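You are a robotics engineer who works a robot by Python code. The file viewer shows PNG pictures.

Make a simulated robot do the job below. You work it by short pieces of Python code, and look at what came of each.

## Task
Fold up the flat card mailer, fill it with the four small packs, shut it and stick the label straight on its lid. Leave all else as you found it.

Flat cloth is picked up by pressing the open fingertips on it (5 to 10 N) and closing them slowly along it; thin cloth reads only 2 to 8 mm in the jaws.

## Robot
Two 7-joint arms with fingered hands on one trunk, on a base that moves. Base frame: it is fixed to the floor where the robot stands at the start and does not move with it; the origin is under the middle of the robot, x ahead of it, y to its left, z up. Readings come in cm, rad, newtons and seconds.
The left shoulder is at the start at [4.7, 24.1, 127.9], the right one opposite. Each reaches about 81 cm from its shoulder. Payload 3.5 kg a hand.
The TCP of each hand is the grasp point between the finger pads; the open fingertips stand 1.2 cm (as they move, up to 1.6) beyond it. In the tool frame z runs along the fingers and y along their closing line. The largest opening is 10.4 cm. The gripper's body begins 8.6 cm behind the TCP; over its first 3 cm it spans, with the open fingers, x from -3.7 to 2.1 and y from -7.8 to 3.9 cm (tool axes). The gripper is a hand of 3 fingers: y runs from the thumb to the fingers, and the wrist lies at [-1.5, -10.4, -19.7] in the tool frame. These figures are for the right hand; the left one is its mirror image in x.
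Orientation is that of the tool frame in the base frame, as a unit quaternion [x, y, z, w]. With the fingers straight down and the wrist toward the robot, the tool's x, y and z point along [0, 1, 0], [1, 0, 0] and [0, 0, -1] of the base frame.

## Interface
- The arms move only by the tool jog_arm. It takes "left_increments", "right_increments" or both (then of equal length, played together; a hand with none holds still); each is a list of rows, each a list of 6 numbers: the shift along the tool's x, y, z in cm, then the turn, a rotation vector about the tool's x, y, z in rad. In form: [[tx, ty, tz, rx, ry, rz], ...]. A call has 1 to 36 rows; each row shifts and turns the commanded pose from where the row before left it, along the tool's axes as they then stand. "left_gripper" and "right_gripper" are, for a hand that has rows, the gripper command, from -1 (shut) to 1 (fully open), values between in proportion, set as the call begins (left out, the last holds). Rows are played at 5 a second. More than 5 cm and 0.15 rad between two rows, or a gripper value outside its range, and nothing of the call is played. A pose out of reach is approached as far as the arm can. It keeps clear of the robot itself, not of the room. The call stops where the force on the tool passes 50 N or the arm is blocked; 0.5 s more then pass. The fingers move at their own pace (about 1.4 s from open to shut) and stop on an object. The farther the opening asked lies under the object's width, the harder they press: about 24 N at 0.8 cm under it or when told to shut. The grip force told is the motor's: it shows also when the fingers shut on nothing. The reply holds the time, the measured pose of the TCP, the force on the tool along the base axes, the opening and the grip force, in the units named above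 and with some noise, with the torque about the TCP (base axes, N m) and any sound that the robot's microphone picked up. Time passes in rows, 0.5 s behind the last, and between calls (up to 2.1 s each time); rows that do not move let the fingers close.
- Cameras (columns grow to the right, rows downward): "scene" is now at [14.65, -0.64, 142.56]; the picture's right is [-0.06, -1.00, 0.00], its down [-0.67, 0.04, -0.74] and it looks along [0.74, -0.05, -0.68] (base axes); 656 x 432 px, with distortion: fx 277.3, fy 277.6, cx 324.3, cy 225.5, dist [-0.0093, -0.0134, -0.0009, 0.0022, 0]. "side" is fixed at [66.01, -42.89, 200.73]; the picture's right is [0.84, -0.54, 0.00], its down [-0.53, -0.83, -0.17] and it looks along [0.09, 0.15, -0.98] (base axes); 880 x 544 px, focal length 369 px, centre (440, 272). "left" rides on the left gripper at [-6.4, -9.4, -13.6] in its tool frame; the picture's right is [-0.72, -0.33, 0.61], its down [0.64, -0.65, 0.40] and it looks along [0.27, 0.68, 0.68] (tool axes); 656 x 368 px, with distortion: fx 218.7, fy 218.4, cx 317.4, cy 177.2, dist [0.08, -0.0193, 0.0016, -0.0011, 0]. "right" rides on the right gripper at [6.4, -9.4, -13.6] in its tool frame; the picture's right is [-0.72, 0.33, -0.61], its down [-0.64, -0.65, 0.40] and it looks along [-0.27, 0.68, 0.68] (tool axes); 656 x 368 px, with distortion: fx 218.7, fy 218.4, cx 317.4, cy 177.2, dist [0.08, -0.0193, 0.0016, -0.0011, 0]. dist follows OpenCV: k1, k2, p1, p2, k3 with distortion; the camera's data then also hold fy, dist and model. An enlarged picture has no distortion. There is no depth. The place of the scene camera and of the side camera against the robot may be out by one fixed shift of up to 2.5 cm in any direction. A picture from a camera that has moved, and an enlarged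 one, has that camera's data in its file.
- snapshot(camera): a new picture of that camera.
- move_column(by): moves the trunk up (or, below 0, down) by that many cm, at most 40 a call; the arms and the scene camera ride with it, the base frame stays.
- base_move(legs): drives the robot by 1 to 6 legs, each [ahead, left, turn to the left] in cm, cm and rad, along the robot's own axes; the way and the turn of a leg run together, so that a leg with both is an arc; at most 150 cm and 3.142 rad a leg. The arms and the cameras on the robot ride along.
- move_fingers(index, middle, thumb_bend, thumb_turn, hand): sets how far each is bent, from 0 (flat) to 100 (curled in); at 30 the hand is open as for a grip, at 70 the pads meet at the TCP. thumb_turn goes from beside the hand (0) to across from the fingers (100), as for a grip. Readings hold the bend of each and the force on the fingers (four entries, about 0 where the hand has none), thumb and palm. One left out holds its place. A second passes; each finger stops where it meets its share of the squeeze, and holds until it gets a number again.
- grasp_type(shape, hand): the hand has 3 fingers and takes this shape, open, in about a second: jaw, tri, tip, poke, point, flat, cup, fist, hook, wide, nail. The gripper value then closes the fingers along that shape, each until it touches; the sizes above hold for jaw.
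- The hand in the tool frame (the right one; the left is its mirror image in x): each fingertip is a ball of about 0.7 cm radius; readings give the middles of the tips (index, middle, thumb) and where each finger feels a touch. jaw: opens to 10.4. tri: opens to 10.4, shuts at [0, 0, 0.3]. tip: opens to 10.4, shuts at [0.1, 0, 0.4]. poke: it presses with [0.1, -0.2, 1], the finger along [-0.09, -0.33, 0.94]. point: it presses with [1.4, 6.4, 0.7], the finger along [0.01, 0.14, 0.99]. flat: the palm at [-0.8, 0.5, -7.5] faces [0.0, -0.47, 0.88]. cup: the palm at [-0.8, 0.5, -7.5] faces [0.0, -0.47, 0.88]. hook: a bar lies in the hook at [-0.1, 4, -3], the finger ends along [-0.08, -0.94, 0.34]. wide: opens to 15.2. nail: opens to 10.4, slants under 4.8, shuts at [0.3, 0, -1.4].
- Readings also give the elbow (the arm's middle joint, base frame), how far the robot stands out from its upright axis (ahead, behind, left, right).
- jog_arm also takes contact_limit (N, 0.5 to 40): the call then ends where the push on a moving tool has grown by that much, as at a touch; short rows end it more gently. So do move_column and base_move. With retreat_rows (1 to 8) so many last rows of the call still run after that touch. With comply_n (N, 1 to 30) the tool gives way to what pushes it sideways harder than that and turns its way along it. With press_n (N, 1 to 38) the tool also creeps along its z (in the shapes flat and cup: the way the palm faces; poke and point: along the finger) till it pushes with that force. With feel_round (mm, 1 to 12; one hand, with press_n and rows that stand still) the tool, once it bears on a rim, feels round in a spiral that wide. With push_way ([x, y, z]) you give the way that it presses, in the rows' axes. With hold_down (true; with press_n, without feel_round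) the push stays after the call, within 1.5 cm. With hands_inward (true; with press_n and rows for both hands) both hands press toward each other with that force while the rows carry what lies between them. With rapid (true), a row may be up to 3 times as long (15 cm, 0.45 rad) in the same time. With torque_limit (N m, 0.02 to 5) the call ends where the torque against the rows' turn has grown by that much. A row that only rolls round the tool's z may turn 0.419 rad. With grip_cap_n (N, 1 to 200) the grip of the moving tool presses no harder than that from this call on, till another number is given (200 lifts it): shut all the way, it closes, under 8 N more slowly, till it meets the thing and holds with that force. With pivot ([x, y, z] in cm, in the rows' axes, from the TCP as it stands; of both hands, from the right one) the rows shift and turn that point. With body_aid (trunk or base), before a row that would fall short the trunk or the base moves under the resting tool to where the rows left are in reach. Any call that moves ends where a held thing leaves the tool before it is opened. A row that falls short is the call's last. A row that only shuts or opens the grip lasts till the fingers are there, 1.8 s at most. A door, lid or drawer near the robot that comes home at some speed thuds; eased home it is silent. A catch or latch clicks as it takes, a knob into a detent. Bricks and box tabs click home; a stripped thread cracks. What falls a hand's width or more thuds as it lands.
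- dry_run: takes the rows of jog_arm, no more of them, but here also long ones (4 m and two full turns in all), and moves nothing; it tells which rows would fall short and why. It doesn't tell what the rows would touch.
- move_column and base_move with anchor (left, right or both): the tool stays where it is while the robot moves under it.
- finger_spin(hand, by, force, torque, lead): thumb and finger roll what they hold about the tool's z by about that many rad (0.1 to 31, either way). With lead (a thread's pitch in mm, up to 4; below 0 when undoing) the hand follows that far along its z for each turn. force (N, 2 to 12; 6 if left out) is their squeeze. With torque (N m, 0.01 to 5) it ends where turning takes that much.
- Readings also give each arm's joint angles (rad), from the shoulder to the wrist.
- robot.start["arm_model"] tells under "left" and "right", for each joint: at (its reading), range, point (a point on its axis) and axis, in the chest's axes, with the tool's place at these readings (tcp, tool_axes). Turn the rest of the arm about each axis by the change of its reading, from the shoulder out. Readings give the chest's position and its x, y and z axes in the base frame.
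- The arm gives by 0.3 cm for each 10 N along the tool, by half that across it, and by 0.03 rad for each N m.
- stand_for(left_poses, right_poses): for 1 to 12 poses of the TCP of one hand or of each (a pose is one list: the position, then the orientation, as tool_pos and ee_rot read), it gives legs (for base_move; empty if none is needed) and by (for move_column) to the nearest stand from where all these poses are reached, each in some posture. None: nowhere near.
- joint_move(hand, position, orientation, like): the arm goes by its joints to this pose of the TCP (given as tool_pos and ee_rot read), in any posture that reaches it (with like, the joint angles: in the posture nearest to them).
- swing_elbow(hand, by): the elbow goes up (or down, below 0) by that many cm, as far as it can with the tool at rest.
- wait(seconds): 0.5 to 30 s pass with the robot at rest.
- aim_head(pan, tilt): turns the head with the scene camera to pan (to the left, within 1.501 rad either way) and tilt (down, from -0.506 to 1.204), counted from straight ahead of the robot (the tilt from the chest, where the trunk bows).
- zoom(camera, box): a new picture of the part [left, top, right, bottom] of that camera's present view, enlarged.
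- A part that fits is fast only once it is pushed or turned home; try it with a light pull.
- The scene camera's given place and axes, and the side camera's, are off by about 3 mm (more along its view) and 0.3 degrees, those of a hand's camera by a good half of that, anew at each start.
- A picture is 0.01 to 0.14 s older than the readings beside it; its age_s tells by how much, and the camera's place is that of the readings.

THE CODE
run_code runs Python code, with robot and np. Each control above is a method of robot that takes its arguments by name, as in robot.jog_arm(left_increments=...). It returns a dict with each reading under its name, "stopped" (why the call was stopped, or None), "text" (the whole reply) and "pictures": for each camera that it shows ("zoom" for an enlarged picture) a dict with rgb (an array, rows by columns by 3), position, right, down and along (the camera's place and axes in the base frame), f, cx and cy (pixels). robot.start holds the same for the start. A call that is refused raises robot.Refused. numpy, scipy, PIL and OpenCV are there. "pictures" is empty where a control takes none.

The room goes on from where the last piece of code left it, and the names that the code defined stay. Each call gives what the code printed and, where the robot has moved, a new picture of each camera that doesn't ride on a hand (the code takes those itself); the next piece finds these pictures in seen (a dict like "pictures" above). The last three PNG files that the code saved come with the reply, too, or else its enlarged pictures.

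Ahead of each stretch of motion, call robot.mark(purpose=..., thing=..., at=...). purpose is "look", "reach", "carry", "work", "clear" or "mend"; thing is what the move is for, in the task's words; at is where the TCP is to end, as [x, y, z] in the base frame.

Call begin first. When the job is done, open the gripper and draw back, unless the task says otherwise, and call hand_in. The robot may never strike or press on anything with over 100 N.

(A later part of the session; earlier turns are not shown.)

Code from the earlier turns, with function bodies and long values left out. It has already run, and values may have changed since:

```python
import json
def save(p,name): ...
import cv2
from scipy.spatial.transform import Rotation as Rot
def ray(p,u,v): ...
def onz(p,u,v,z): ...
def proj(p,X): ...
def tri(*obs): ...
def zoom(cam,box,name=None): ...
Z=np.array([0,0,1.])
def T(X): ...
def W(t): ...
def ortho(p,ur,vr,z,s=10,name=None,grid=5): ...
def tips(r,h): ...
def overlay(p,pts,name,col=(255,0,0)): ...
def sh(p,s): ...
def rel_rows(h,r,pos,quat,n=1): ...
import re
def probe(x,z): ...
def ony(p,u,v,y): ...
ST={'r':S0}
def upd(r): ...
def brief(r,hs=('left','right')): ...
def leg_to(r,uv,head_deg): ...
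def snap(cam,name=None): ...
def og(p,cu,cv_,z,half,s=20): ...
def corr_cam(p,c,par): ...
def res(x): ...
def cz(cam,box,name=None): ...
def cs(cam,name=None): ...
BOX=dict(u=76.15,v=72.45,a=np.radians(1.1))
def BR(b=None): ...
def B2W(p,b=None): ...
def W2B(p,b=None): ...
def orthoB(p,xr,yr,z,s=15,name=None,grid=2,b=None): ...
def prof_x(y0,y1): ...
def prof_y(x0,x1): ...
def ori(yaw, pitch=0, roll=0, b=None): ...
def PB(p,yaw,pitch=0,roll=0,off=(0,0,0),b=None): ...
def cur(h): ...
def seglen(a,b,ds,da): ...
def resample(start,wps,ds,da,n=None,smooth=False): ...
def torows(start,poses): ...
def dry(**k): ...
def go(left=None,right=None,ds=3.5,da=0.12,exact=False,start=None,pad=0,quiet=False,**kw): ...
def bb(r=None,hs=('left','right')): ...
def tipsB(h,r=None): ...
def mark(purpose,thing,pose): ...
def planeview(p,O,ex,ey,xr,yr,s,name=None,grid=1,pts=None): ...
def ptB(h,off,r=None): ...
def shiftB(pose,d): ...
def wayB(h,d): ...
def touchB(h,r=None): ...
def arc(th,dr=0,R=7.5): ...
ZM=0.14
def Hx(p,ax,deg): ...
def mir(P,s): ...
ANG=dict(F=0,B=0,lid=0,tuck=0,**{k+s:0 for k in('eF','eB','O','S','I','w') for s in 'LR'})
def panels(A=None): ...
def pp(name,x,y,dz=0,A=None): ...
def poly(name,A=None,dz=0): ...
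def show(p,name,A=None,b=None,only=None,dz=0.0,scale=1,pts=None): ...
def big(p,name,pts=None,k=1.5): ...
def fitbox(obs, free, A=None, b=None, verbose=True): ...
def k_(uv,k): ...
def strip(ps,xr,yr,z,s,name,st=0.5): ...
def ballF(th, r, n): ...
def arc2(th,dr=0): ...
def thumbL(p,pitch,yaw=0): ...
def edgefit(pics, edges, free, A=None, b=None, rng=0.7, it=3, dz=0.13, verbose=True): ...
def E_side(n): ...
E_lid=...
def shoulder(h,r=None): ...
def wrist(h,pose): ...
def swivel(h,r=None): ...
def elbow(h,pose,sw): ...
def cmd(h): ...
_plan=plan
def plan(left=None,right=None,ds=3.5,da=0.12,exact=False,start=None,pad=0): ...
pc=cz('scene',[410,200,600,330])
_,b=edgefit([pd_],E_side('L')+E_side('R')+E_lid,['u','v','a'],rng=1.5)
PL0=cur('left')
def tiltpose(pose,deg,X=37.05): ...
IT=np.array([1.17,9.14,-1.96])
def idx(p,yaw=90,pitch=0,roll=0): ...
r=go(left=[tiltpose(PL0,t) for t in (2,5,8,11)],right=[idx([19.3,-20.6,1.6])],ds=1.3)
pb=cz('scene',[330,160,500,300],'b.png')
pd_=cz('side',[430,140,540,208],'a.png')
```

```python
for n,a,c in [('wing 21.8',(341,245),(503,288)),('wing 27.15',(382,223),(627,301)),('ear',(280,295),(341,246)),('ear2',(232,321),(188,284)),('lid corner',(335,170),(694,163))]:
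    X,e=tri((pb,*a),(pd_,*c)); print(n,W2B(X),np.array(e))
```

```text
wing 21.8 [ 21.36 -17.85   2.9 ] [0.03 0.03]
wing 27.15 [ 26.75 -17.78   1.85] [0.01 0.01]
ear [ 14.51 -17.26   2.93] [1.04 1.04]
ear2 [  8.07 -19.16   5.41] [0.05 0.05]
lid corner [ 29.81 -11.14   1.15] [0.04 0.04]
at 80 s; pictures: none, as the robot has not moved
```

```python
IT=np.array([1.14,9.23,-2.07])
Rp=[idx(p) for p in ([19.3,-19.9,1.2],[19.3,-18.7,1.15],[19.4,-17.6,1.15],[19.8,-16.6,1.25],[20.4,-15.9,1.4],[21.0,-15.5,1.55],[21.5,-15.4,1.6],[21.5,-15.4,1.6],[21.5,-15.4,1.6],[21.5,-15.4,1.6],[21.5,-15.4,1.6])]
Lp=[tiltpose(PL0,t) for t in (11,11,11,11,11,10,8,5.5,3,1.2,0.15)]
mark('reach','card mailer lid',Rp[-1])
r=go(left=Lp,right=Rp,exact=True); print(tipsB('right'),touchB('right'))
pb=cz('scene',[220,150,500,360],'b.png'); pa=cz('right',[100,0,500,260],'a.png')
```

```text
t 82.2 stopped: None
  >> left joints allow a turn about the tool's z of: [0.873, -2.793]
  >> right joints allow a turn about the tool's z of: [2.967, -1.222]
  L B [-9.11  3.88  5.58] F [-0.09  1.03  0.8 ] w 0.0 g 15.0 ff [12.6, 1.6, 0.0, 0.0, 14.3, 0.1] elbT [ 28.37  65.61 100.32]
  R B [ 22.49 -24.67  -0.39] F [0.69 0.23 0.3 ] w 0.02 g 0.1 ff [0.0, 0.0, 0.1, 0.0, 0.0, 0.0] elbT [ 93.52   9.51 102.59]
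[[ 21.36 -15.44   1.7 ]
 [ 23.64 -14.12   1.58]
 [ 18.36 -18.94   4.29]] []
at 82 s; pictures: scene, side, b.png, a.png
```

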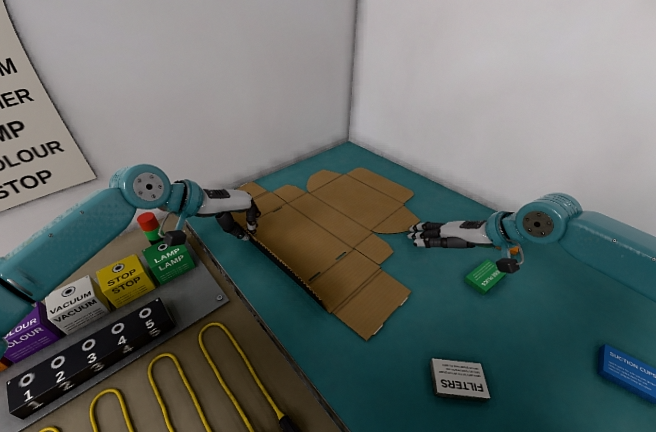

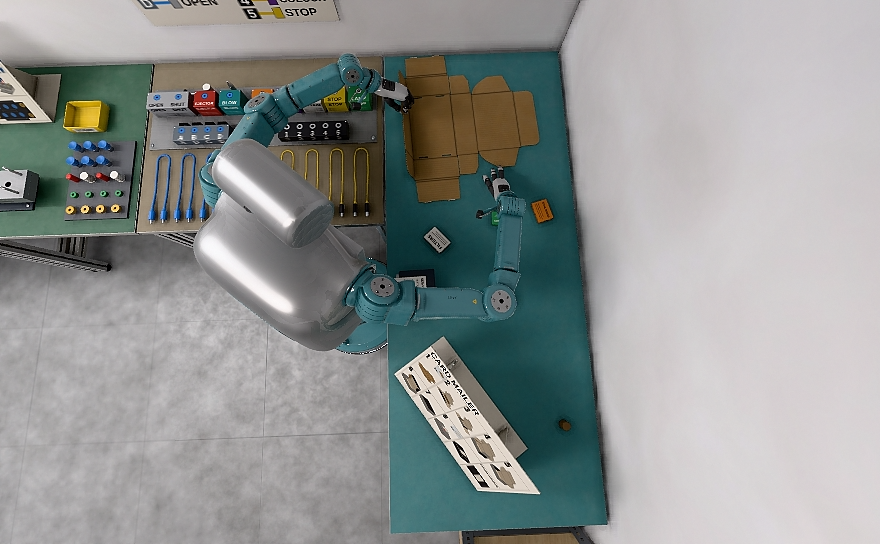

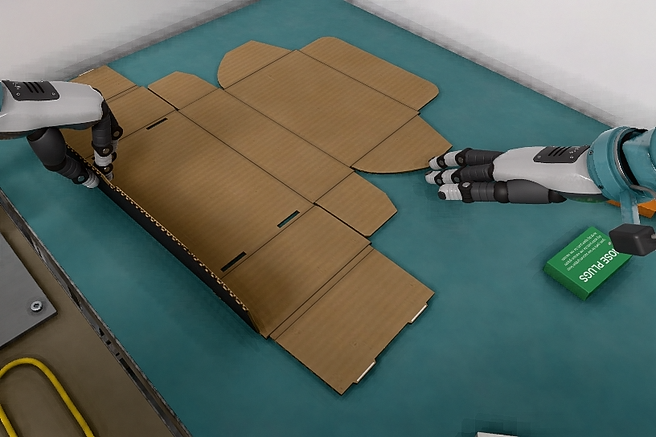

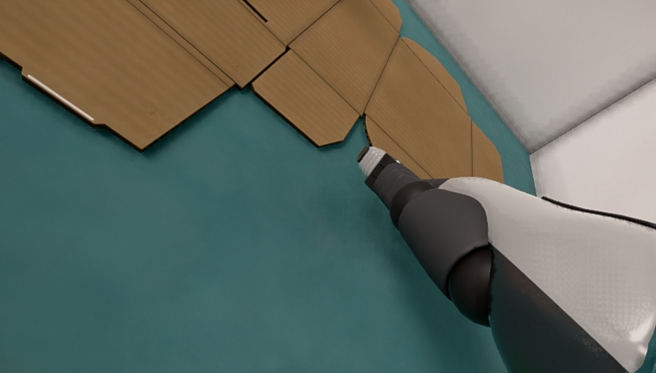

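```python
pd_=cz('side',[380,50,545,215])
b0=dict(BOX); b0['a']+=np.radians(6.5); b0['v']+=1.0; b0['u']+=0.4
_,b=edgefit([pd_],E_side('L')+E_side('R')+E_lid,['u','v','a'],b=b0,rng=1.8,it=4); BOX.update(b)
show(pd_,'a.png',dz=0.13,scale=1.3); print(tipsB('right'),tipsB('left')); bb()
```

```text
{'u': 76.71, 'v': 74.07, 'a': 5.58} n 119 med 0.025
[[ 18.9  -19.43   1.7 ]
 [ 21.32 -18.39   1.58]
 [ 15.49 -22.53   4.29]] [[-8.63  2.9   5.28]
 [-8.5   4.55  5.42]
 [-9.77  3.59  5.08]]
t 82.2 stopped: None
  >> left joints allow a turn about the tool's z of: [0.873, -2.793]
  >> right joints allow a turn about the tool's z of: [2.967, -1.222]
  L B [-8.97  3.49  5.58] F [0.03 1.03 0.8 ] w 0.0 g 15.0 ff [12.6, 1.6, 0.0, 0.0, 14.3, 0.1] elbT [ 28.37  65.61 100.32]
  R B [ 18.88 -28.72  -0.39] F [0.71 0.14 0.3 ] w 0.02 g 0.1 ff [0.0, 0.0, 0.1, 0.0, 0.0, 0.0] elbT [ 93.52   9.51 102.59]
at 82 s; pictures: a.png
```

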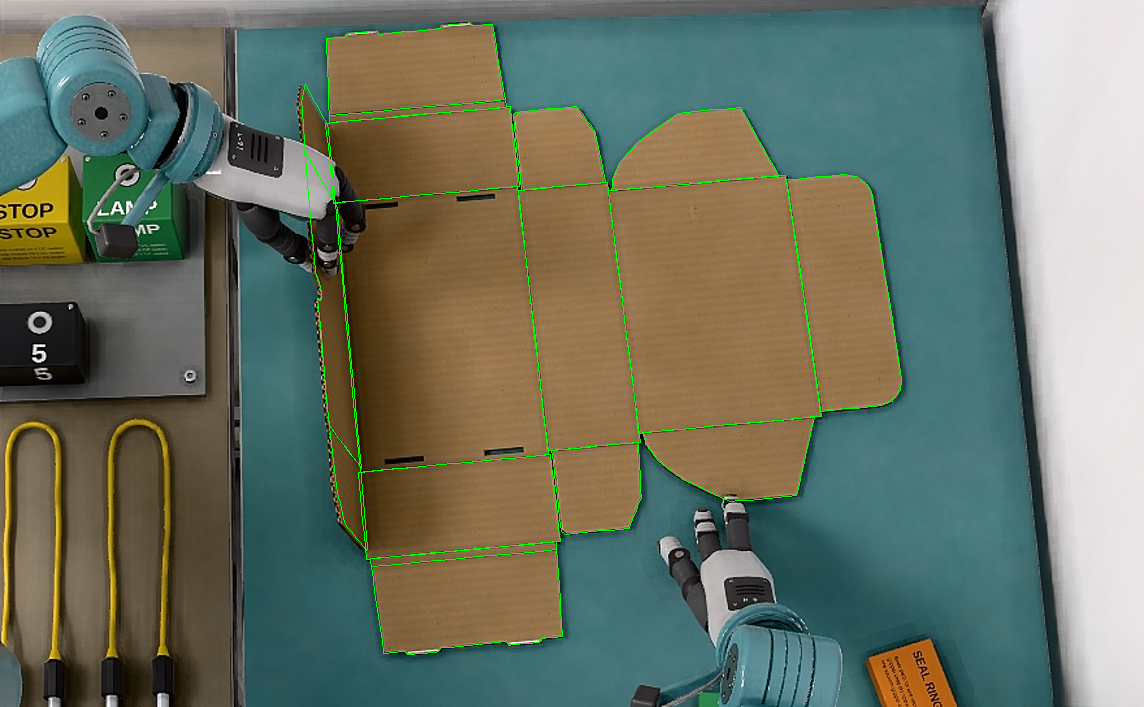

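```python
PL0=cmd('left'); PL0=(PL0[0]+np.array([0,0,-0.08]),PL0[1])
Lp=[tiltpose(PL0,t) for t in (0.3,1.5,4,7,10.5,14,17,19.5,21)]
R0=cmd('right'); Rp=resample(R0,[shiftB(R0,[0,-1.6,0]),idx([20.2,-21.3,1.3],pitch=10)],0.6,0.03,n=5); Rp+= [Rp[-1]]*4
dry(left=Lp,right=Rp,exact=True)
mark('mend','card mailer lid',Lp[-1])
r=go(left=Lp,right=Rp,exact=True); print(tipsB('right'),touchB('right'))
pb=cz('scene',[330,160,500,300],'b.png'); pd_=cz('side',[430,130,540,198],'a.png')
```

```text
9 rows: every row is in reach
left fingertips at the last pose, as now bent (base frame): [[102.7, 24.9, 101.2], [103.5, 26.3, 101.3], [102.0, 26.1, 101.5]]
right fingertips at the last pose, as now bent (base frame): [[112.9, -7.5, 81.3], [115.4, -7.4, 81.5], [108.4, -9.7, 83.3]]
t 84.6 stopped: None
  >> left joints allow a turn about the tool's z of: [0.0, -1.571]
  >> right joints allow a turn about the tool's z of: [0.175, -1.047]
  L B [-3.99  3.45 21.55] F [-0.05  0.54 -0.5 ] w 0.0 g 14.7 ff [11.5, 2.5, 0.0, 0.1, 14.4, 0.1] elbT [ 44.24  61.86 116.23]
  R B [ 21.46 -30.07  -2.31] F [ 0.72 -0.08 -0.2 ] w 0.02 g 0.0 ff [0.0, 0.0, 0.0, 0.1, 0.0, 0.0] elbT [ 92.86   7.8  101.32]
[[ 20.3  -21.33   1.3 ]
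 [ 22.57 -19.99   1.39]
 [ 17.32 -25.23   3.28]] []
at 85 s; pictures: scene, side, b.png, a.png
```

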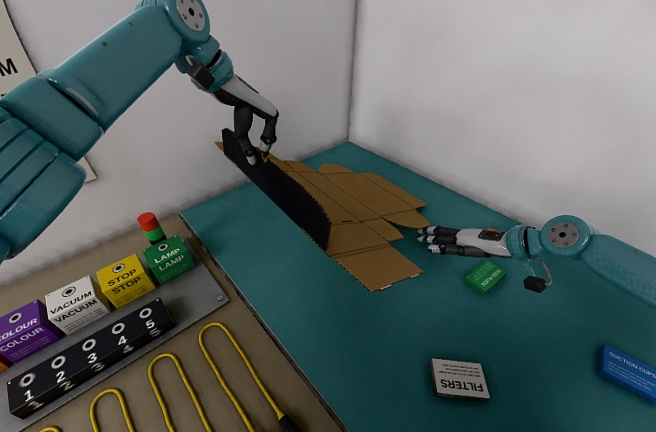

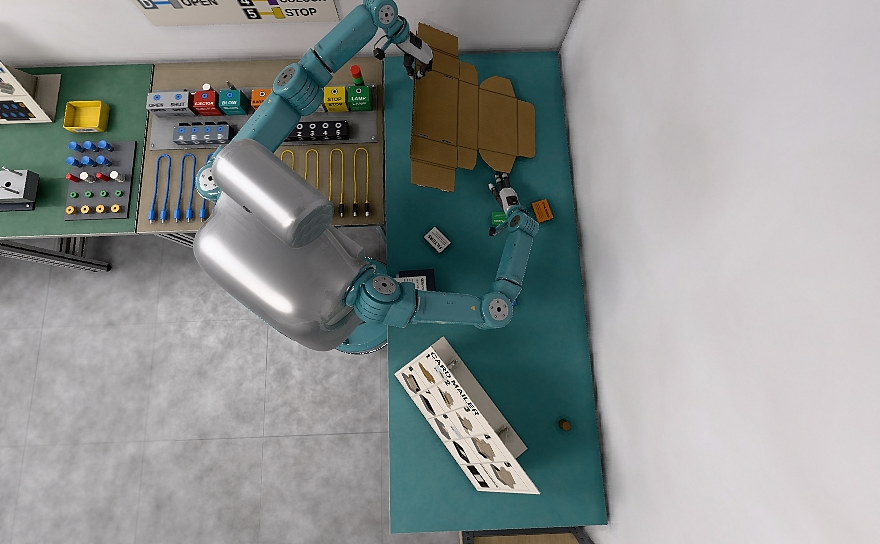

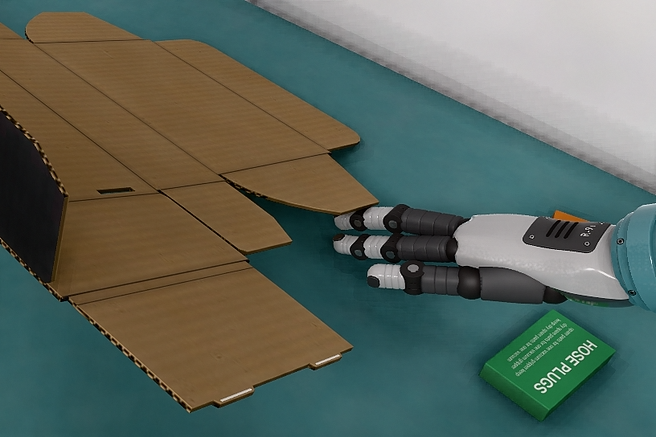

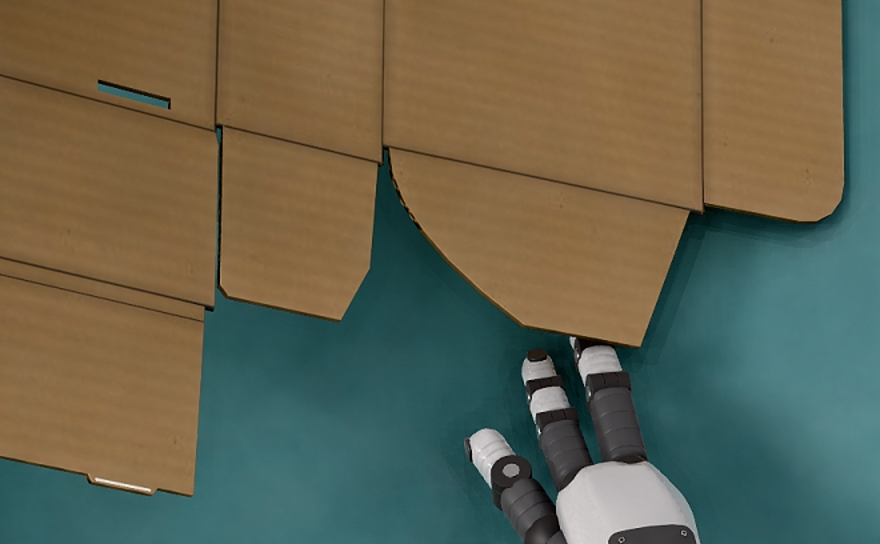

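```python
for n,a,c in [('wing 21.8',(333,212),(523,323)),('wing 27.15',(378,201),(640,345)),('ear',(291,240),(370,268)),('ear1',(277,243),(341,318)),('ear2',(243,252),(226,295)),('lid corner',(330,152),(703,210)),('lid root',(220,175),(384,148)),('base BR',(160,191),(216,128))]:
    X,e=tri((pb,*a),(pd_,*c)); print(n,W2B(X),np.array(e))
print(ST['r']['right_joint angles'],ST['r']['left_joint angles'])
```

```text
wing 21.8 [ 19.4  -20.36   4.39] [0.16 0.16]
wing 27.15 [ 24.42 -21.39   3.08] [0.02 0.02]
ear [ 12.84 -19.72   6.88] [0.93 0.93]
ear1 [ 11.58 -20.4    6.69] [0.22 0.22]
ear2 [  6.72 -20.5    9.57] [0.06 0.06]
lid corner [ 28.11 -15.22   2.22] [0.01 0.01]
lid root [ 14.09 -13.66   7.18] [0.01 0.01]
base BR [  7.03 -13.67  10.06] [0.01 0.01]
[1.021, 0.995, -1.025, 1.379, 1.702, -0.684, -0.688] [1.841, 0.044, -1.058, 0.428, 1.422, -1.454, -0.578]
at 85 s; pictures: none, as the robot has not moved
```

```python
wpts=B2W(np.array([[19.4,-20.36,4.39],[24.42,-21.39,3.08],[14.09,-13.66,7.18]]))
BOX.update(u=76.45,v=72.65,a=np.radians(-0.85)); print(W2B(wpts),tipsB('right'))
Rp=[idx(p,yaw=y,pitch=10) for p,y in (([22.0,-17.6,1.1],95),([21.3,-16.7,1.0],93.5),([20.9,-15.9,1.0],92),([20.8,-15.2,1.3],91),([20.8,-14.7,1.8],90),([20.8,-14.4,2.3],90),([20.8,-14.4,2.4],90),([20.8,-14.4,2.4],90),([20.8,-14.4,2.3],90),([20.8,-14.4,2.2],90),([20.8,-14.4,2.0],90),([20.8,-14.4,1.8],90),([20.8,-14.4,1.7],90),([20.8,-14.4,1.7],90))]
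Lc=cmd('left')
Lp=[Lc]*6+[(Lc[0]+(PL0[0]-Lc[0])*s+np.array([0,0,0.2*s]),Lc[1]*Rot.from_rotvec(s*(Lc[1].inv()*PL0[1]).as_rotvec())) for s in (0.06,0.2,0.38,0.56,0.72,0.86,0.96,1.0)]
mark('reach','card mailer lid',Rp[-1])
r=go(left=Lp,right=Rp,exact=True); print(tipsB('right'),touchB('right'))
pb=cz('scene',[220,150,500,360],'b.png'); pa=cz('right',[100,0,500,260],'a.png'); pd_=cz('side',[380,50,545,215]); show(pd_,'c.png',scale=1.2)
```

```text
[[ 21.79 -16.63   4.39]
 [ 26.9  -17.1    3.08]
 [ 15.77 -10.57   7.18]] [[ 22.8  -17.5    1.3 ]
 [ 24.9  -15.91   1.39]
 [ 20.27 -21.71   3.28]]
t 87.8 stopped: None
  >> left joints allow a turn about the tool's z of: [0.698, -2.793]
  >> right joints allow a turn about the tool's z of: [0.0, -1.396]
  L B [-9.05  3.87  5.76] F [ 0.8  -0.31  1.  ] w 0.0 g 15.0 ff [13.7, 1.5, 0.0, 0.0, 14.9, 0.0] elbT [ 28.44  65.45 100.21]
  R B [ 22.02 -23.23  -2.11] F [ 0.14 -0.75 -0.3 ] w 0.02 g 0.0 ff [0.0, 0.6, 0.1, 0.1, 0.0, 0.0] elbT [ 92.63   8.87 101.2 ]
[[ 20.87 -14.5    1.53]
 [ 23.11 -13.36   1.46]
 [ 17.9  -18.42   3.51]] [None, array([ 23.08, -15.05,   3.88]), None]
at 88 s; pictures: scene, side, b.png, a.png, c.png
```

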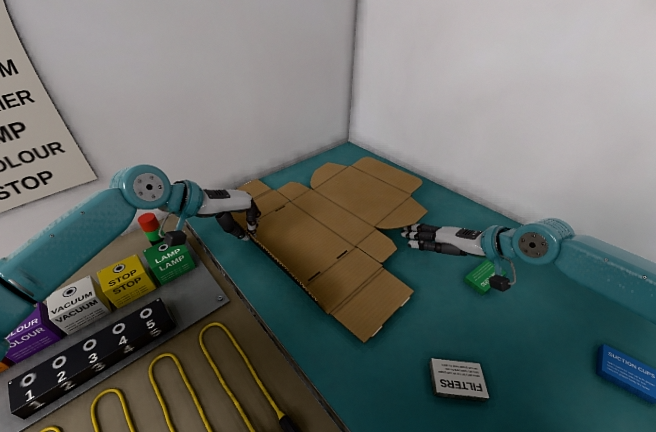

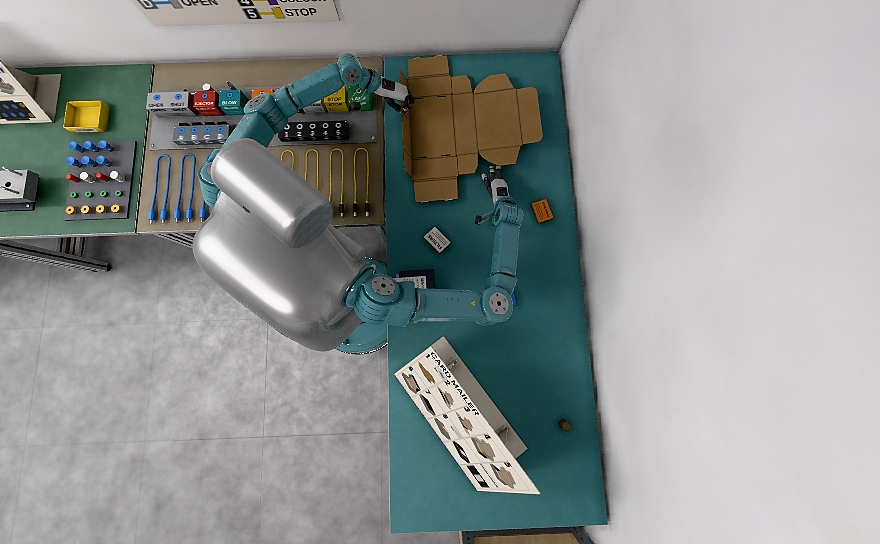

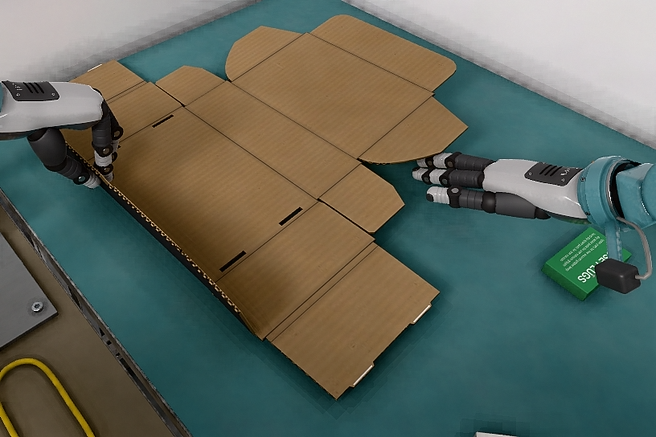

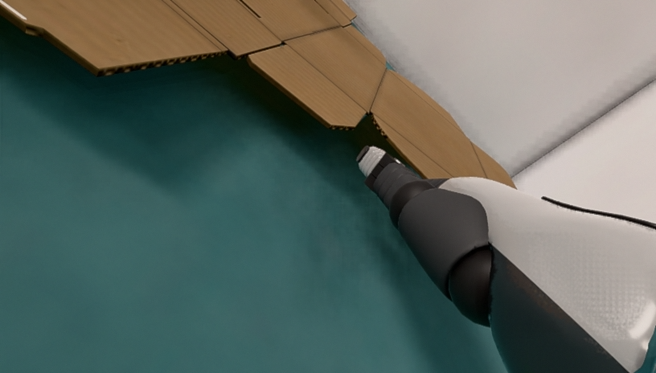

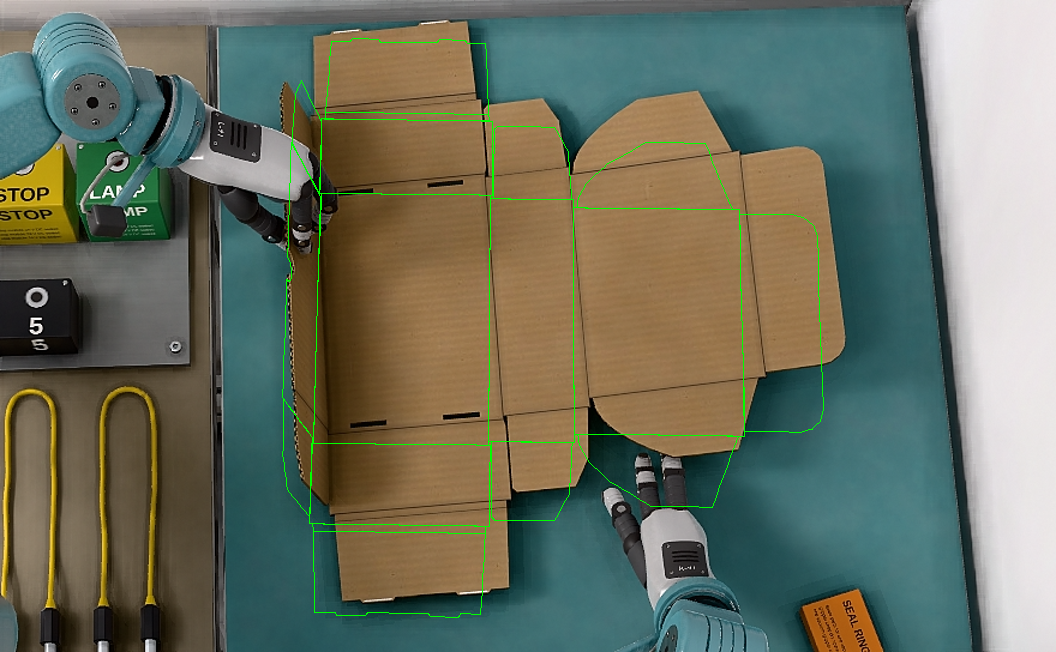

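```python
pb=cz('scene',[370,190,470,260],'b.png'); pd_=cz('side',[460,135,540,200],'a.png')
pR,RR=cur('right')
planeview(pb,pR+RR.apply([-1.07,0,0]),BR().apply([0,-1,0]),Z,(-14,8),(0,14),45,'c.png'); print(W2B(pR))
```

```text
[ 22.02 -23.23  -2.11]
at 88 s; pictures: b.png, a.png, c.png
```

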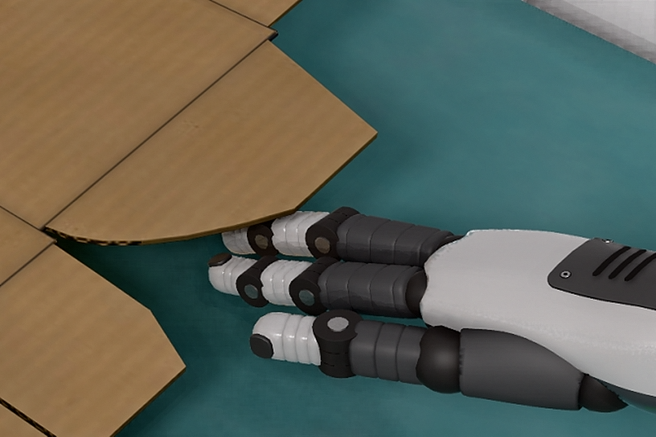

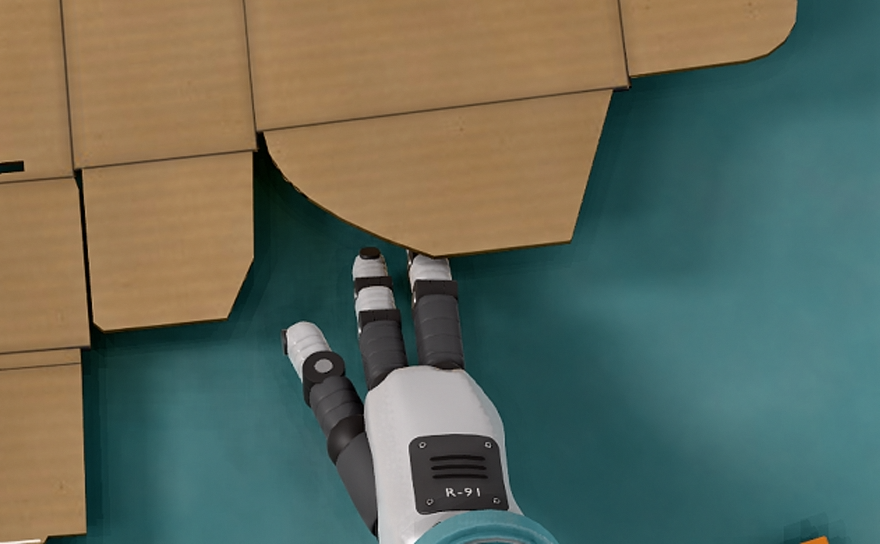

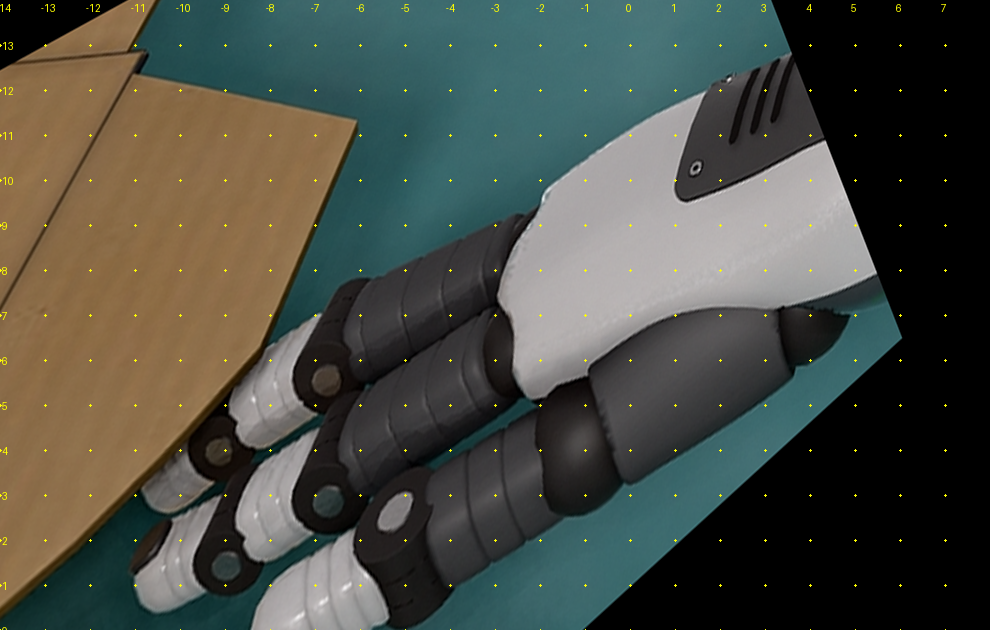

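```python
def rotabout(pose,P,axisB,deg,shift=(0,0,0)):
    R=Rot.from_rotvec(BR().apply(np.array(axisB,float))*np.radians(deg)); O=B2W(P); return (O+R.apply(pose[0]-O)+BR().apply(np.array(shift,float)),R*pose[1])
R0=cmd('right'); R1=rotabout(R0,[23,-15.3,3.6],[1,0,0],13,[0.2,0.2,1.0])
print(W2B(R1[0]+R1[1].apply(IT)),W2B(wrist('right',R1)),W2B(R1[0]+R1[1].apply([6.4,-9.4,-13.6])))
mark('work','card mailer lid',R1)
r=go(right=[R1],ds=1.2,da=0.05); print(tipsB('right'),touchB('right'))
# left: open and go down on the base
bl=dict(BOX); bl['a']=np.radians(4.2); bl['u']=76.65; bl['v']=73.5
JF=np.array([0.25,5.85,0.3])
hold=PB([-3.8,3.8,2.4],0,-5,off=JF,b=bl)
L0=cmd('left')
mark('reach','card mailer base',hold)
r=go(left=[L0,L0,L0,shiftB(L0,[-0.2,0,0])]+resample(shiftB(L0,[-0.2,0,0]),[hold],1.2,0.06),exact=True,left_gripper=1,grip_cap_n=200); print(tipsB('left'),touchB('right'))
pb=cz('scene',[200,150,480,360],'b.png'); pd_=cz('side',[380,50,545,215]); show(pd_,'c.png',scale=1.2,b=bl)
```

```text
[ 21.01 -13.81   2.91] [ 23.79 -38.75  11.47] [ 15.86 -35.48   6.27]
t 89.3 stopped: None
  >> right joints allow a turn about the tool's z of: [0.0, 0.0]
  L B [-9.07  3.9   5.76] F [-0.67  1.    0.7 ] w 0.0 g 15.2 ff [14.9, 0.5, 0.1, 0.1, 15.4, 0.0] elbT [ 28.44  65.45 100.21]
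  R B [ 22.17 -21.57  -2.64] F [ 0.47 -0.89 -1.4 ] w 0.02 g 0.0 ff [0.0, 0.9, 0.1, 0.0, 0.0, 0.0] elbT [91.36  7.66 99.29]
[[ 21.03 -13.88   2.87]
 [ 23.3  -12.49   3.43]
 [ 18.05 -18.13   3.91]] [None, array([ 23.06, -14.78,   5.24]), None]
t 93.4 stopped: None
  >> left joints allow a turn about the tool's z of: [0.524, -2.094]
  L B [-9.84  3.52  3.19] F [-1.16 -0.06 -0.4 ] w 9.65 g 0.0 ff [0.1, 0.0, 0.0, 0.0, 0.1, 0.0] elbT [ 32.36  65.7  102.42]
  R B [ 22.13 -21.57  -2.64] F [-0.25 -0.53 -0.7 ] w 0.02 g 0.0 ff [0.0, 0.5, 0.1, 0.0, 0.0, 0.0] elbT [91.36  7.66 99.29]
[[ -4.12   3.47   2.43]
 [ -4.15   5.21   2.34]
 [-15.68   3.03   3.52]] [None, array([ 23.  , -14.5 ,   5.73]), None]
at 94 s; pictures: scene, side, b.png, c.png
```

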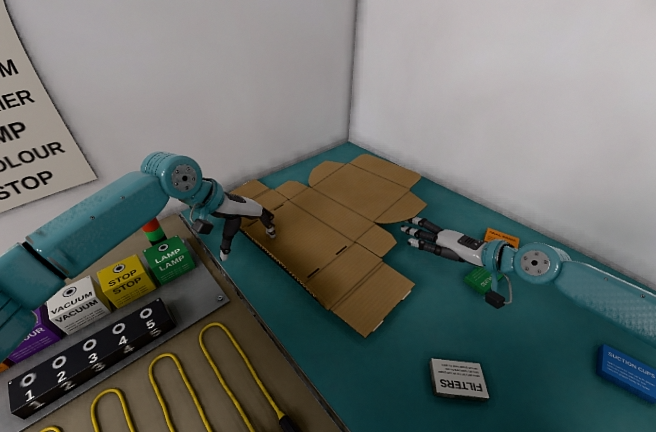

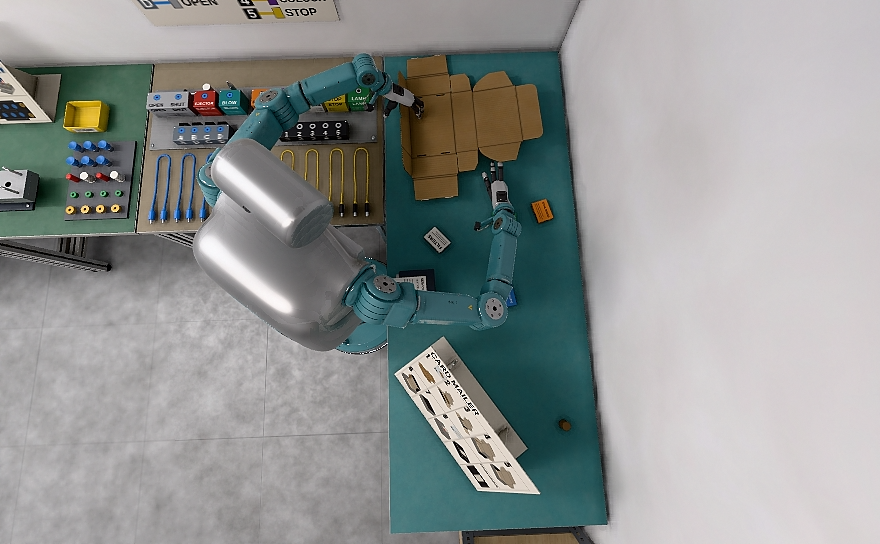

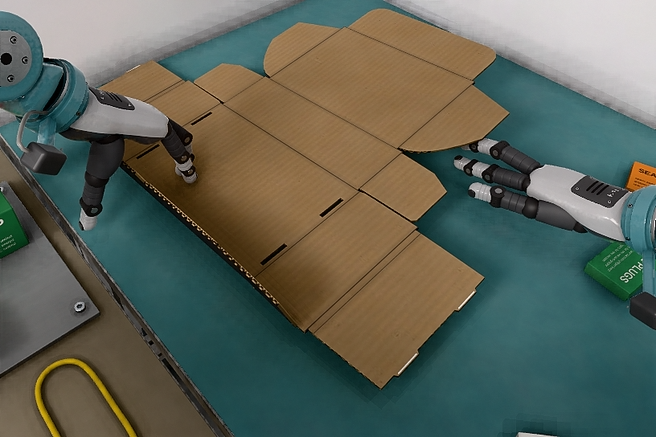

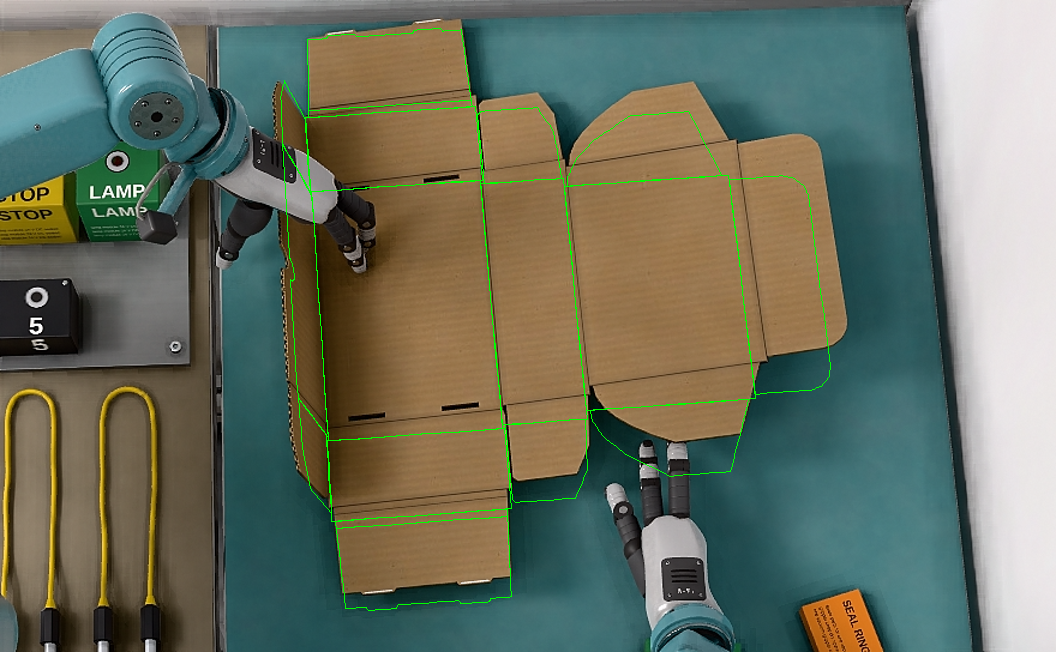

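```python
mark('work','card mailer base',shiftB(cur('left'),[0,0,-1.3]))
r=upd(robot.jog_arm(left_increments=[list(np.array(wayB('left',[0,0,-1]))*0.35)+[0,0,0]]*3+[[0]*6]*6,press_n=28,hold_down=True,push_way=wayB('left',[0,0,-1]))); bb(); print(tipsB('left'),touchB('left'),touchB('right'))
pd_=cz('side',[380,50,545,215]); 
_,b=edgefit([pd_],E_side('L')+E_side('R'),['u','v','a'],b=bl,rng=1.2,it=4); BOX.update(b)
A,_=edgefit([pd_],E_lid,['B','lid'],A=dict(ANG,B=19),rng=1.5,it=4); ANG.update(A)
show(pd_,'c.png',scale=1.2); pb=cz('scene',[200,130,480,360]); show(pb,'b.png',scale=1.4); print(tipsB('right'),touchB('right'))
```

```text
t 96.0 stopped: None
  >> left joints allow a turn about the tool's z of: [0.524, -2.094]
  L B [-9.45  3.73  1.59] F [-8.82 -2.27 29.5 ] w 9.58 g 0.0 ff [0.0, 29.5, 0.0, 0.0, 0.1, 0.1] elbT [ 31.68  64.89 100.83]
  R B [ 22.04 -21.58  -2.5 ] F [ 0.69 -0.14 -2.3 ] w 0.02 g 0.1 ff [0.0, 2.1, 0.0, 0.0, 0.0, 0.0] elbT [91.36  7.66 99.29]
[[ -3.7    3.65   1.18]
 [ -3.89   5.3    1.13]
 [-15.3    3.28   1.55]] [None, array([-3.67,  4.94,  0.27]), None] [None, array([ 22.88, -14.13,   5.12]), None]
{'u': 76.77, 'v': 73.62, 'a': 4.52} n 47 med 0.037
{'B': 13.85, 'lid': 10.57} n 43 med 0.05
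[[ 19.13 -16.73   3.  ]
 [ 21.44 -15.51   3.5 ]
 [ 15.75 -20.67   4.04]] [None, array([ 21.07, -17.15,   5.12]), None]
at 97 s; pictures: scene, side, c.png, b.png
```

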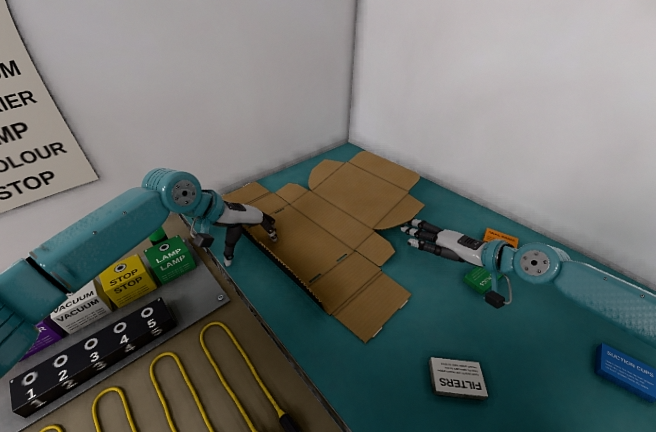

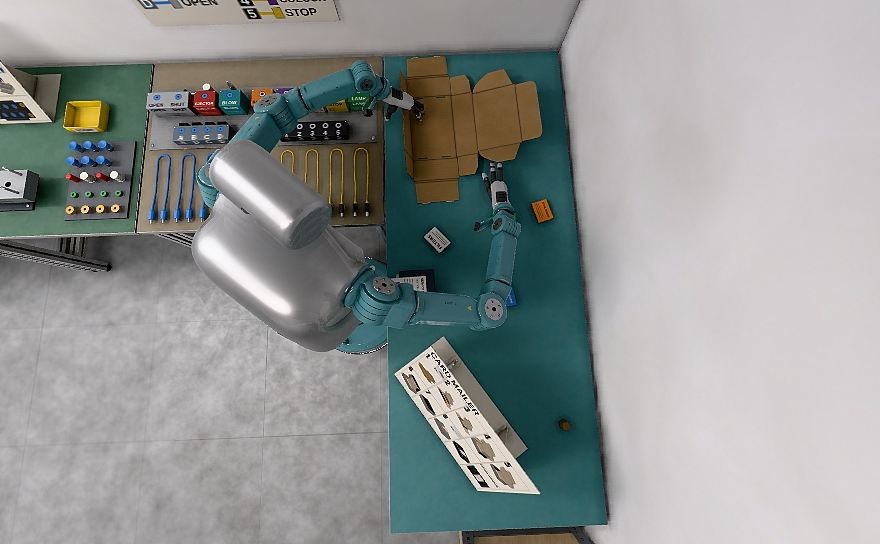

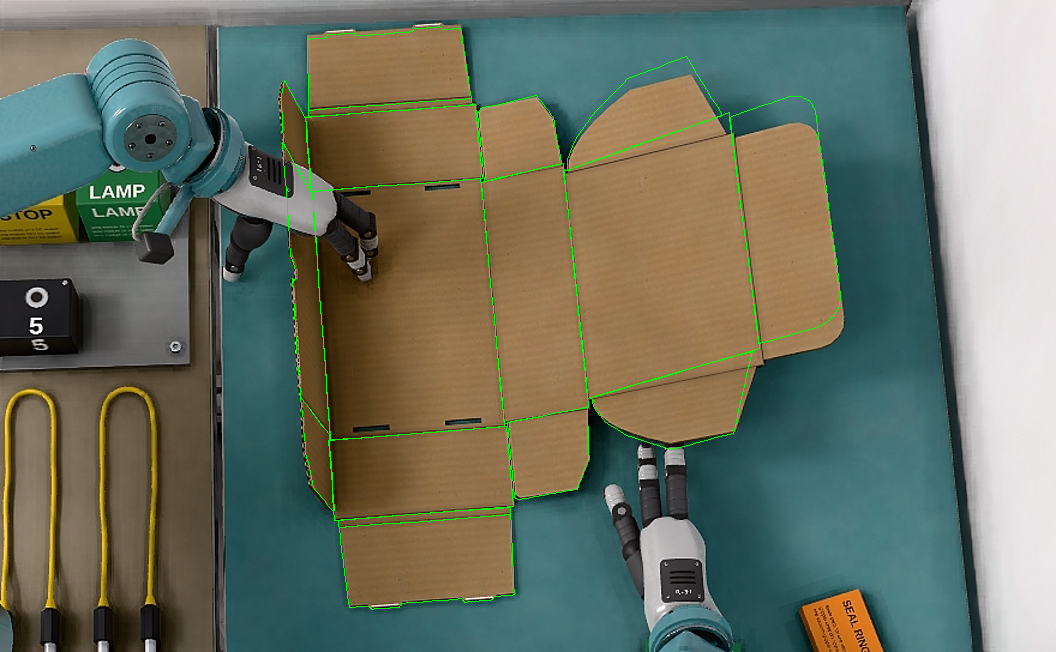

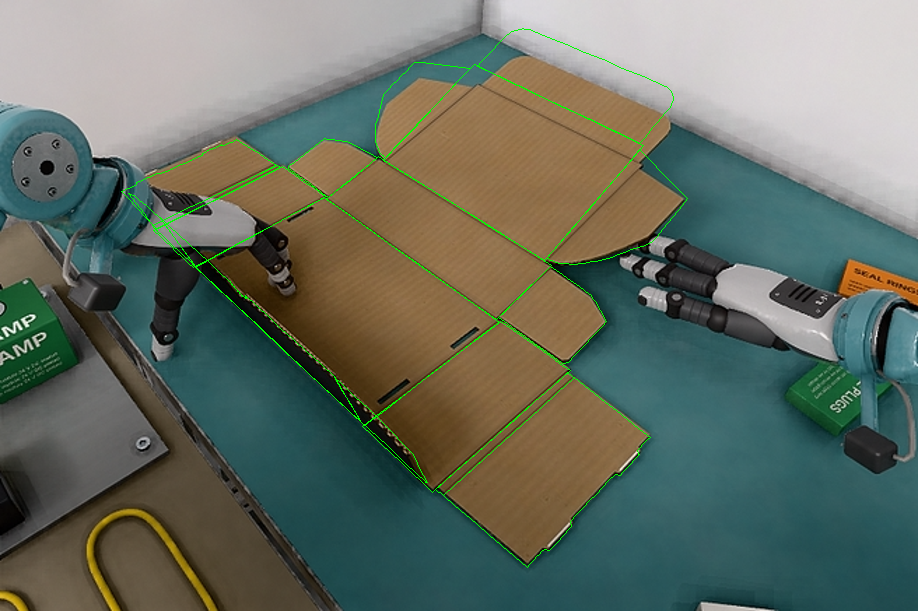

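```python
ANG.update(B=14,lid=2,wR=12)
MT=np.array([-1.07,10.5,-1.85])
FP_=np.vstack([np.linspace(IT,[1.0,3.2,-7.5],10),np.linspace(MT,[-1.0,3.2,-7.5],10)])
def lidpose(th,r,Y,pitch,yaw=90,w=7):
    t=np.radians(th); er=np.array([np.cos(t),0,np.sin(t)]); ni=np.array([-np.sin(t),0,np.cos(t)]); H=np.array([7.65,0,0.15])
    p=H+r*er+np.array([0,Y,0]); R=BR().inv()*ori(yaw,pitch); Q=p+R.apply(FP_-IT); Q=Q[Q[:,1]>-17.9]
    s=((Q-H)@ni+0.85+0.15-np.maximum(0,-Q[:,1]-10.95)*np.tan(np.radians(w))).max()
    return idx(p-s*ni,yaw,pitch)
def handcaps(h,pose,shape='jaw',tp=None):
    m=-1 if h=='left' else 1; L=[((1,3.2,-7.5),1.2),((-1,3.2,-7.5),1.2),((0,0.5,-9.3),2.3),((-0.3,-2,-11.2),2.5),((-0.5,-4,-12.8),2.7),((-1,-6.3,-14.5),3.6),((-1.5,-8.3,-17),3.8),((-1.5,-10.4,-19.7),4.8),((6.4,-9.8,-14.2),2.2),((3,-8,-15),1.3)]
    return [(pose[0]+pose[1].apply([m*p[0],p[1],p[2]]),r) for p,r in L]
def boxcloud(A=None,only=None,b=None,step=0.8):
    from matplotlib.path import Path
    o=[]
    for k,(M,P) in panels(A).items():
        if only and k not in only: continue
        P=np.array(P); g=np.stack(np.meshgrid(np.arange(P[:,0].min(),P[:,0].max(),step),np.arange(P[:,1].min(),P[:,1].max(),step)),-1).reshape(-1,2)
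        g=np.array([q for q in g if cv2.pointPolygonTest(P.astype(np.float32),(float(q[0]),float(q[1])),False)>=0]).reshape(-1,2)
        g=np.vstack([g]+[np.linspace(a,c,max(2,int(np.linalg.norm(a-c)/0.4))) for a,c in zip(P,np.roll(P,-1,0))])
        o.append((np.c_[g,np.full(len(g),ZM),np.ones(len(g))]@M.T)[:,:3])
    return B2W(np.vstack(o),b)
try: import matplotlib
except Exception as e:
    import types,sys; mm=types.ModuleType('matplotlib'); mp=types.ModuleType('matplotlib.path'); mp.Path=None; sys.modules['matplotlib']=mm; sys.modules['matplotlib.path']=mp
for th in (120,125,130,135):
    C=boxcloud(dict(ANG,B=th,lid=3,wR=5),['lid','tuck','B','wL','wR']); print(th,[round(float(np.linalg.norm(C-p,axis=1).min()-r),1) for p,r in handcaps('left',cur('left'))])
TH_=[18,23,29,35,42,49,56,63,70,77,84,91,98,104,110,116,121,125,128]
Rp=[lidpose(t,np.interp(t,[14,60],[11.9,16.8]),np.interp(t,[14,35],[-16.7,-14.3]),np.interp(t,[14,50,80,100],[23,16,6,0]),np.interp(t,[14,50],[85,91]),np.interp(t,[14,40],[12,6])) for t in TH_]
print(W2B(lidpose(16,11.9,-16.7,23,85,12)[0]),W2B(cur('right')[0]))
for t,p in list(zip(TH_,Rp))[::3]: print(t,W2B(p[0]+p[1].apply(IT)),elbow('right',p,80))
dry(right=Rp,exact=True); print(swivel('right'))
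```

```text
120 [5.9, 5.9, 6.0, 6.8, 7.4, 7.4, 7.5, 7.2, 12.0, 10.9]
125 [4.6, 4.6, 4.4, 5.0, 5.3, 5.1, 4.9, 4.8, 9.6, 8.5]
130 [3.2, 3.2, 2.8, 3.1, 3.2, 2.7, 2.4, 2.6, 7.0, 6.0]
135 [1.8, 1.8, 1.1, 1.1, 1.0, 0.3, -0.1, 0.9, 4.4, 3.4]
[ 19.53 -24.46  -1.98] [ 19.53 -24.5   -2.5 ]
18 [ 19.4  -16.24   3.86] (array([91.68,  8.31, 99.56]), np.float64(47.7))
35 [ 20.   -14.3    7.16] (array([ 92.78,  10.7 , 102.07]), np.float64(48.6))
56 [ 17.77 -14.3   13.07] (array([ 93.94,  10.59, 105.86]), np.float64(46.3))
77 [ 12.1  -14.3   16.36] (array([ 94.43,  11.19, 108.61]), np.float64(42.2))
98 [  5.95 -14.3   16.88] (array([ 94.39,  13.39, 109.87]), np.float64(39.0))
116 [  0.87 -14.3   15.53] (array([ 94.1 ,  14.66, 109.03]), np.float64(35.9))
128 [ -2.18 -14.3   13.79] (array([ 93.76,  15.64, 107.95]), np.float64(34.2))
19 rows: every row is in reach
right fingertips at the last pose, as now bent (base frame): [[95.7, 8.8, 93.8], [98.3, 8.9, 93.6], [91.4, 6.9, 96.4]]
81.06241104891984
at 99 s; pictures: scene, side
```

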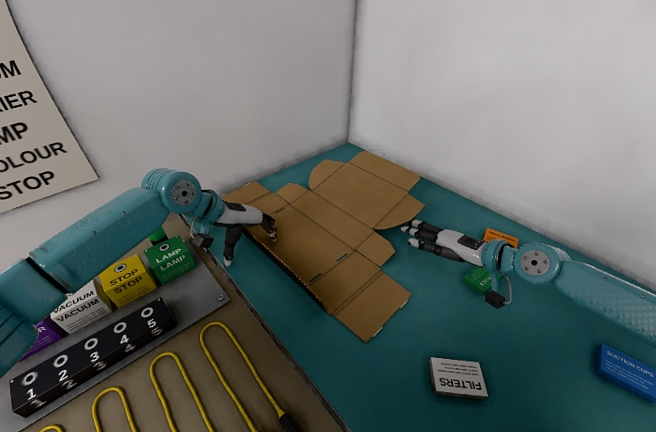

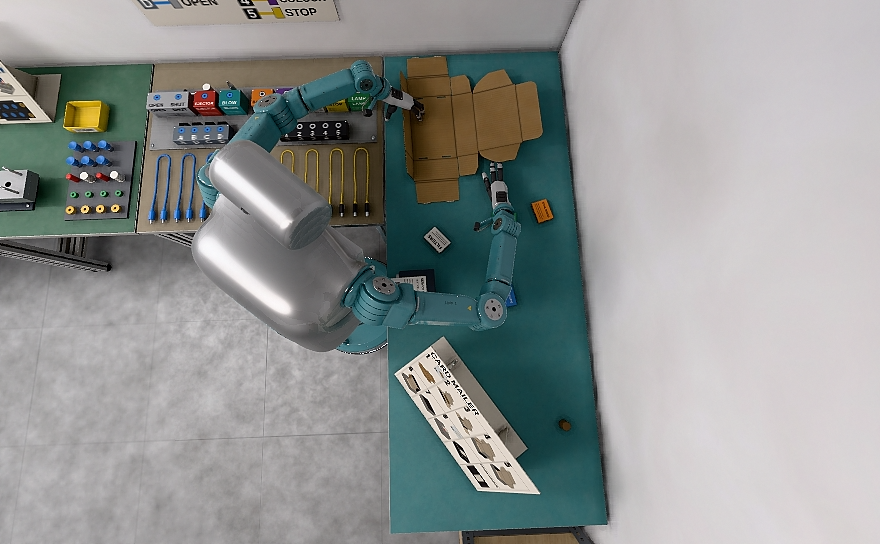

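```python
mark('work','card mailer back wall',Rp[-1])
r=go(right=Rp,exact=True); print(tipsB('right'),touchB('right'),swivel('right'))
A=dict(ANG,B=124,lid=4,wR=6)
pd_=cz('side',[360,30,545,215]); show(pd_,'c.png',scale=1.2,A=A); pb=cz('scene',[170,110,480,360]); show(pb,'b.png',scale=1.4,A=A)
```

```text
t 104.4 stopped: None
  >> right joints allow a turn about the tool's z of: [2.443, -3.316]
  L B [-8.6  3.8  1.5] F [10.21  2.77 27.9 ] w 9.57 g 0.0 ff [0.1, 28.8, 0.0, 0.1, 0.0, 0.0] elbT [ 32.1   64.78 100.99]
  R B [ -0.98 -23.37  11.76] F [0.53 0.28 0.2 ] w 0.02 g 0.1 ff [0.0, 0.0, 0.0, 0.1, 0.1, 0.0] elbT [ 93.64  16.03 106.4 ]
[[ -2.19 -14.17  13.79]
 [ -0.04 -13.07  13.36]
 [ -5.21 -17.76  16.49]] [] 76.13044253570506
at 105 s; pictures: scene, side, c.png, b.png
```

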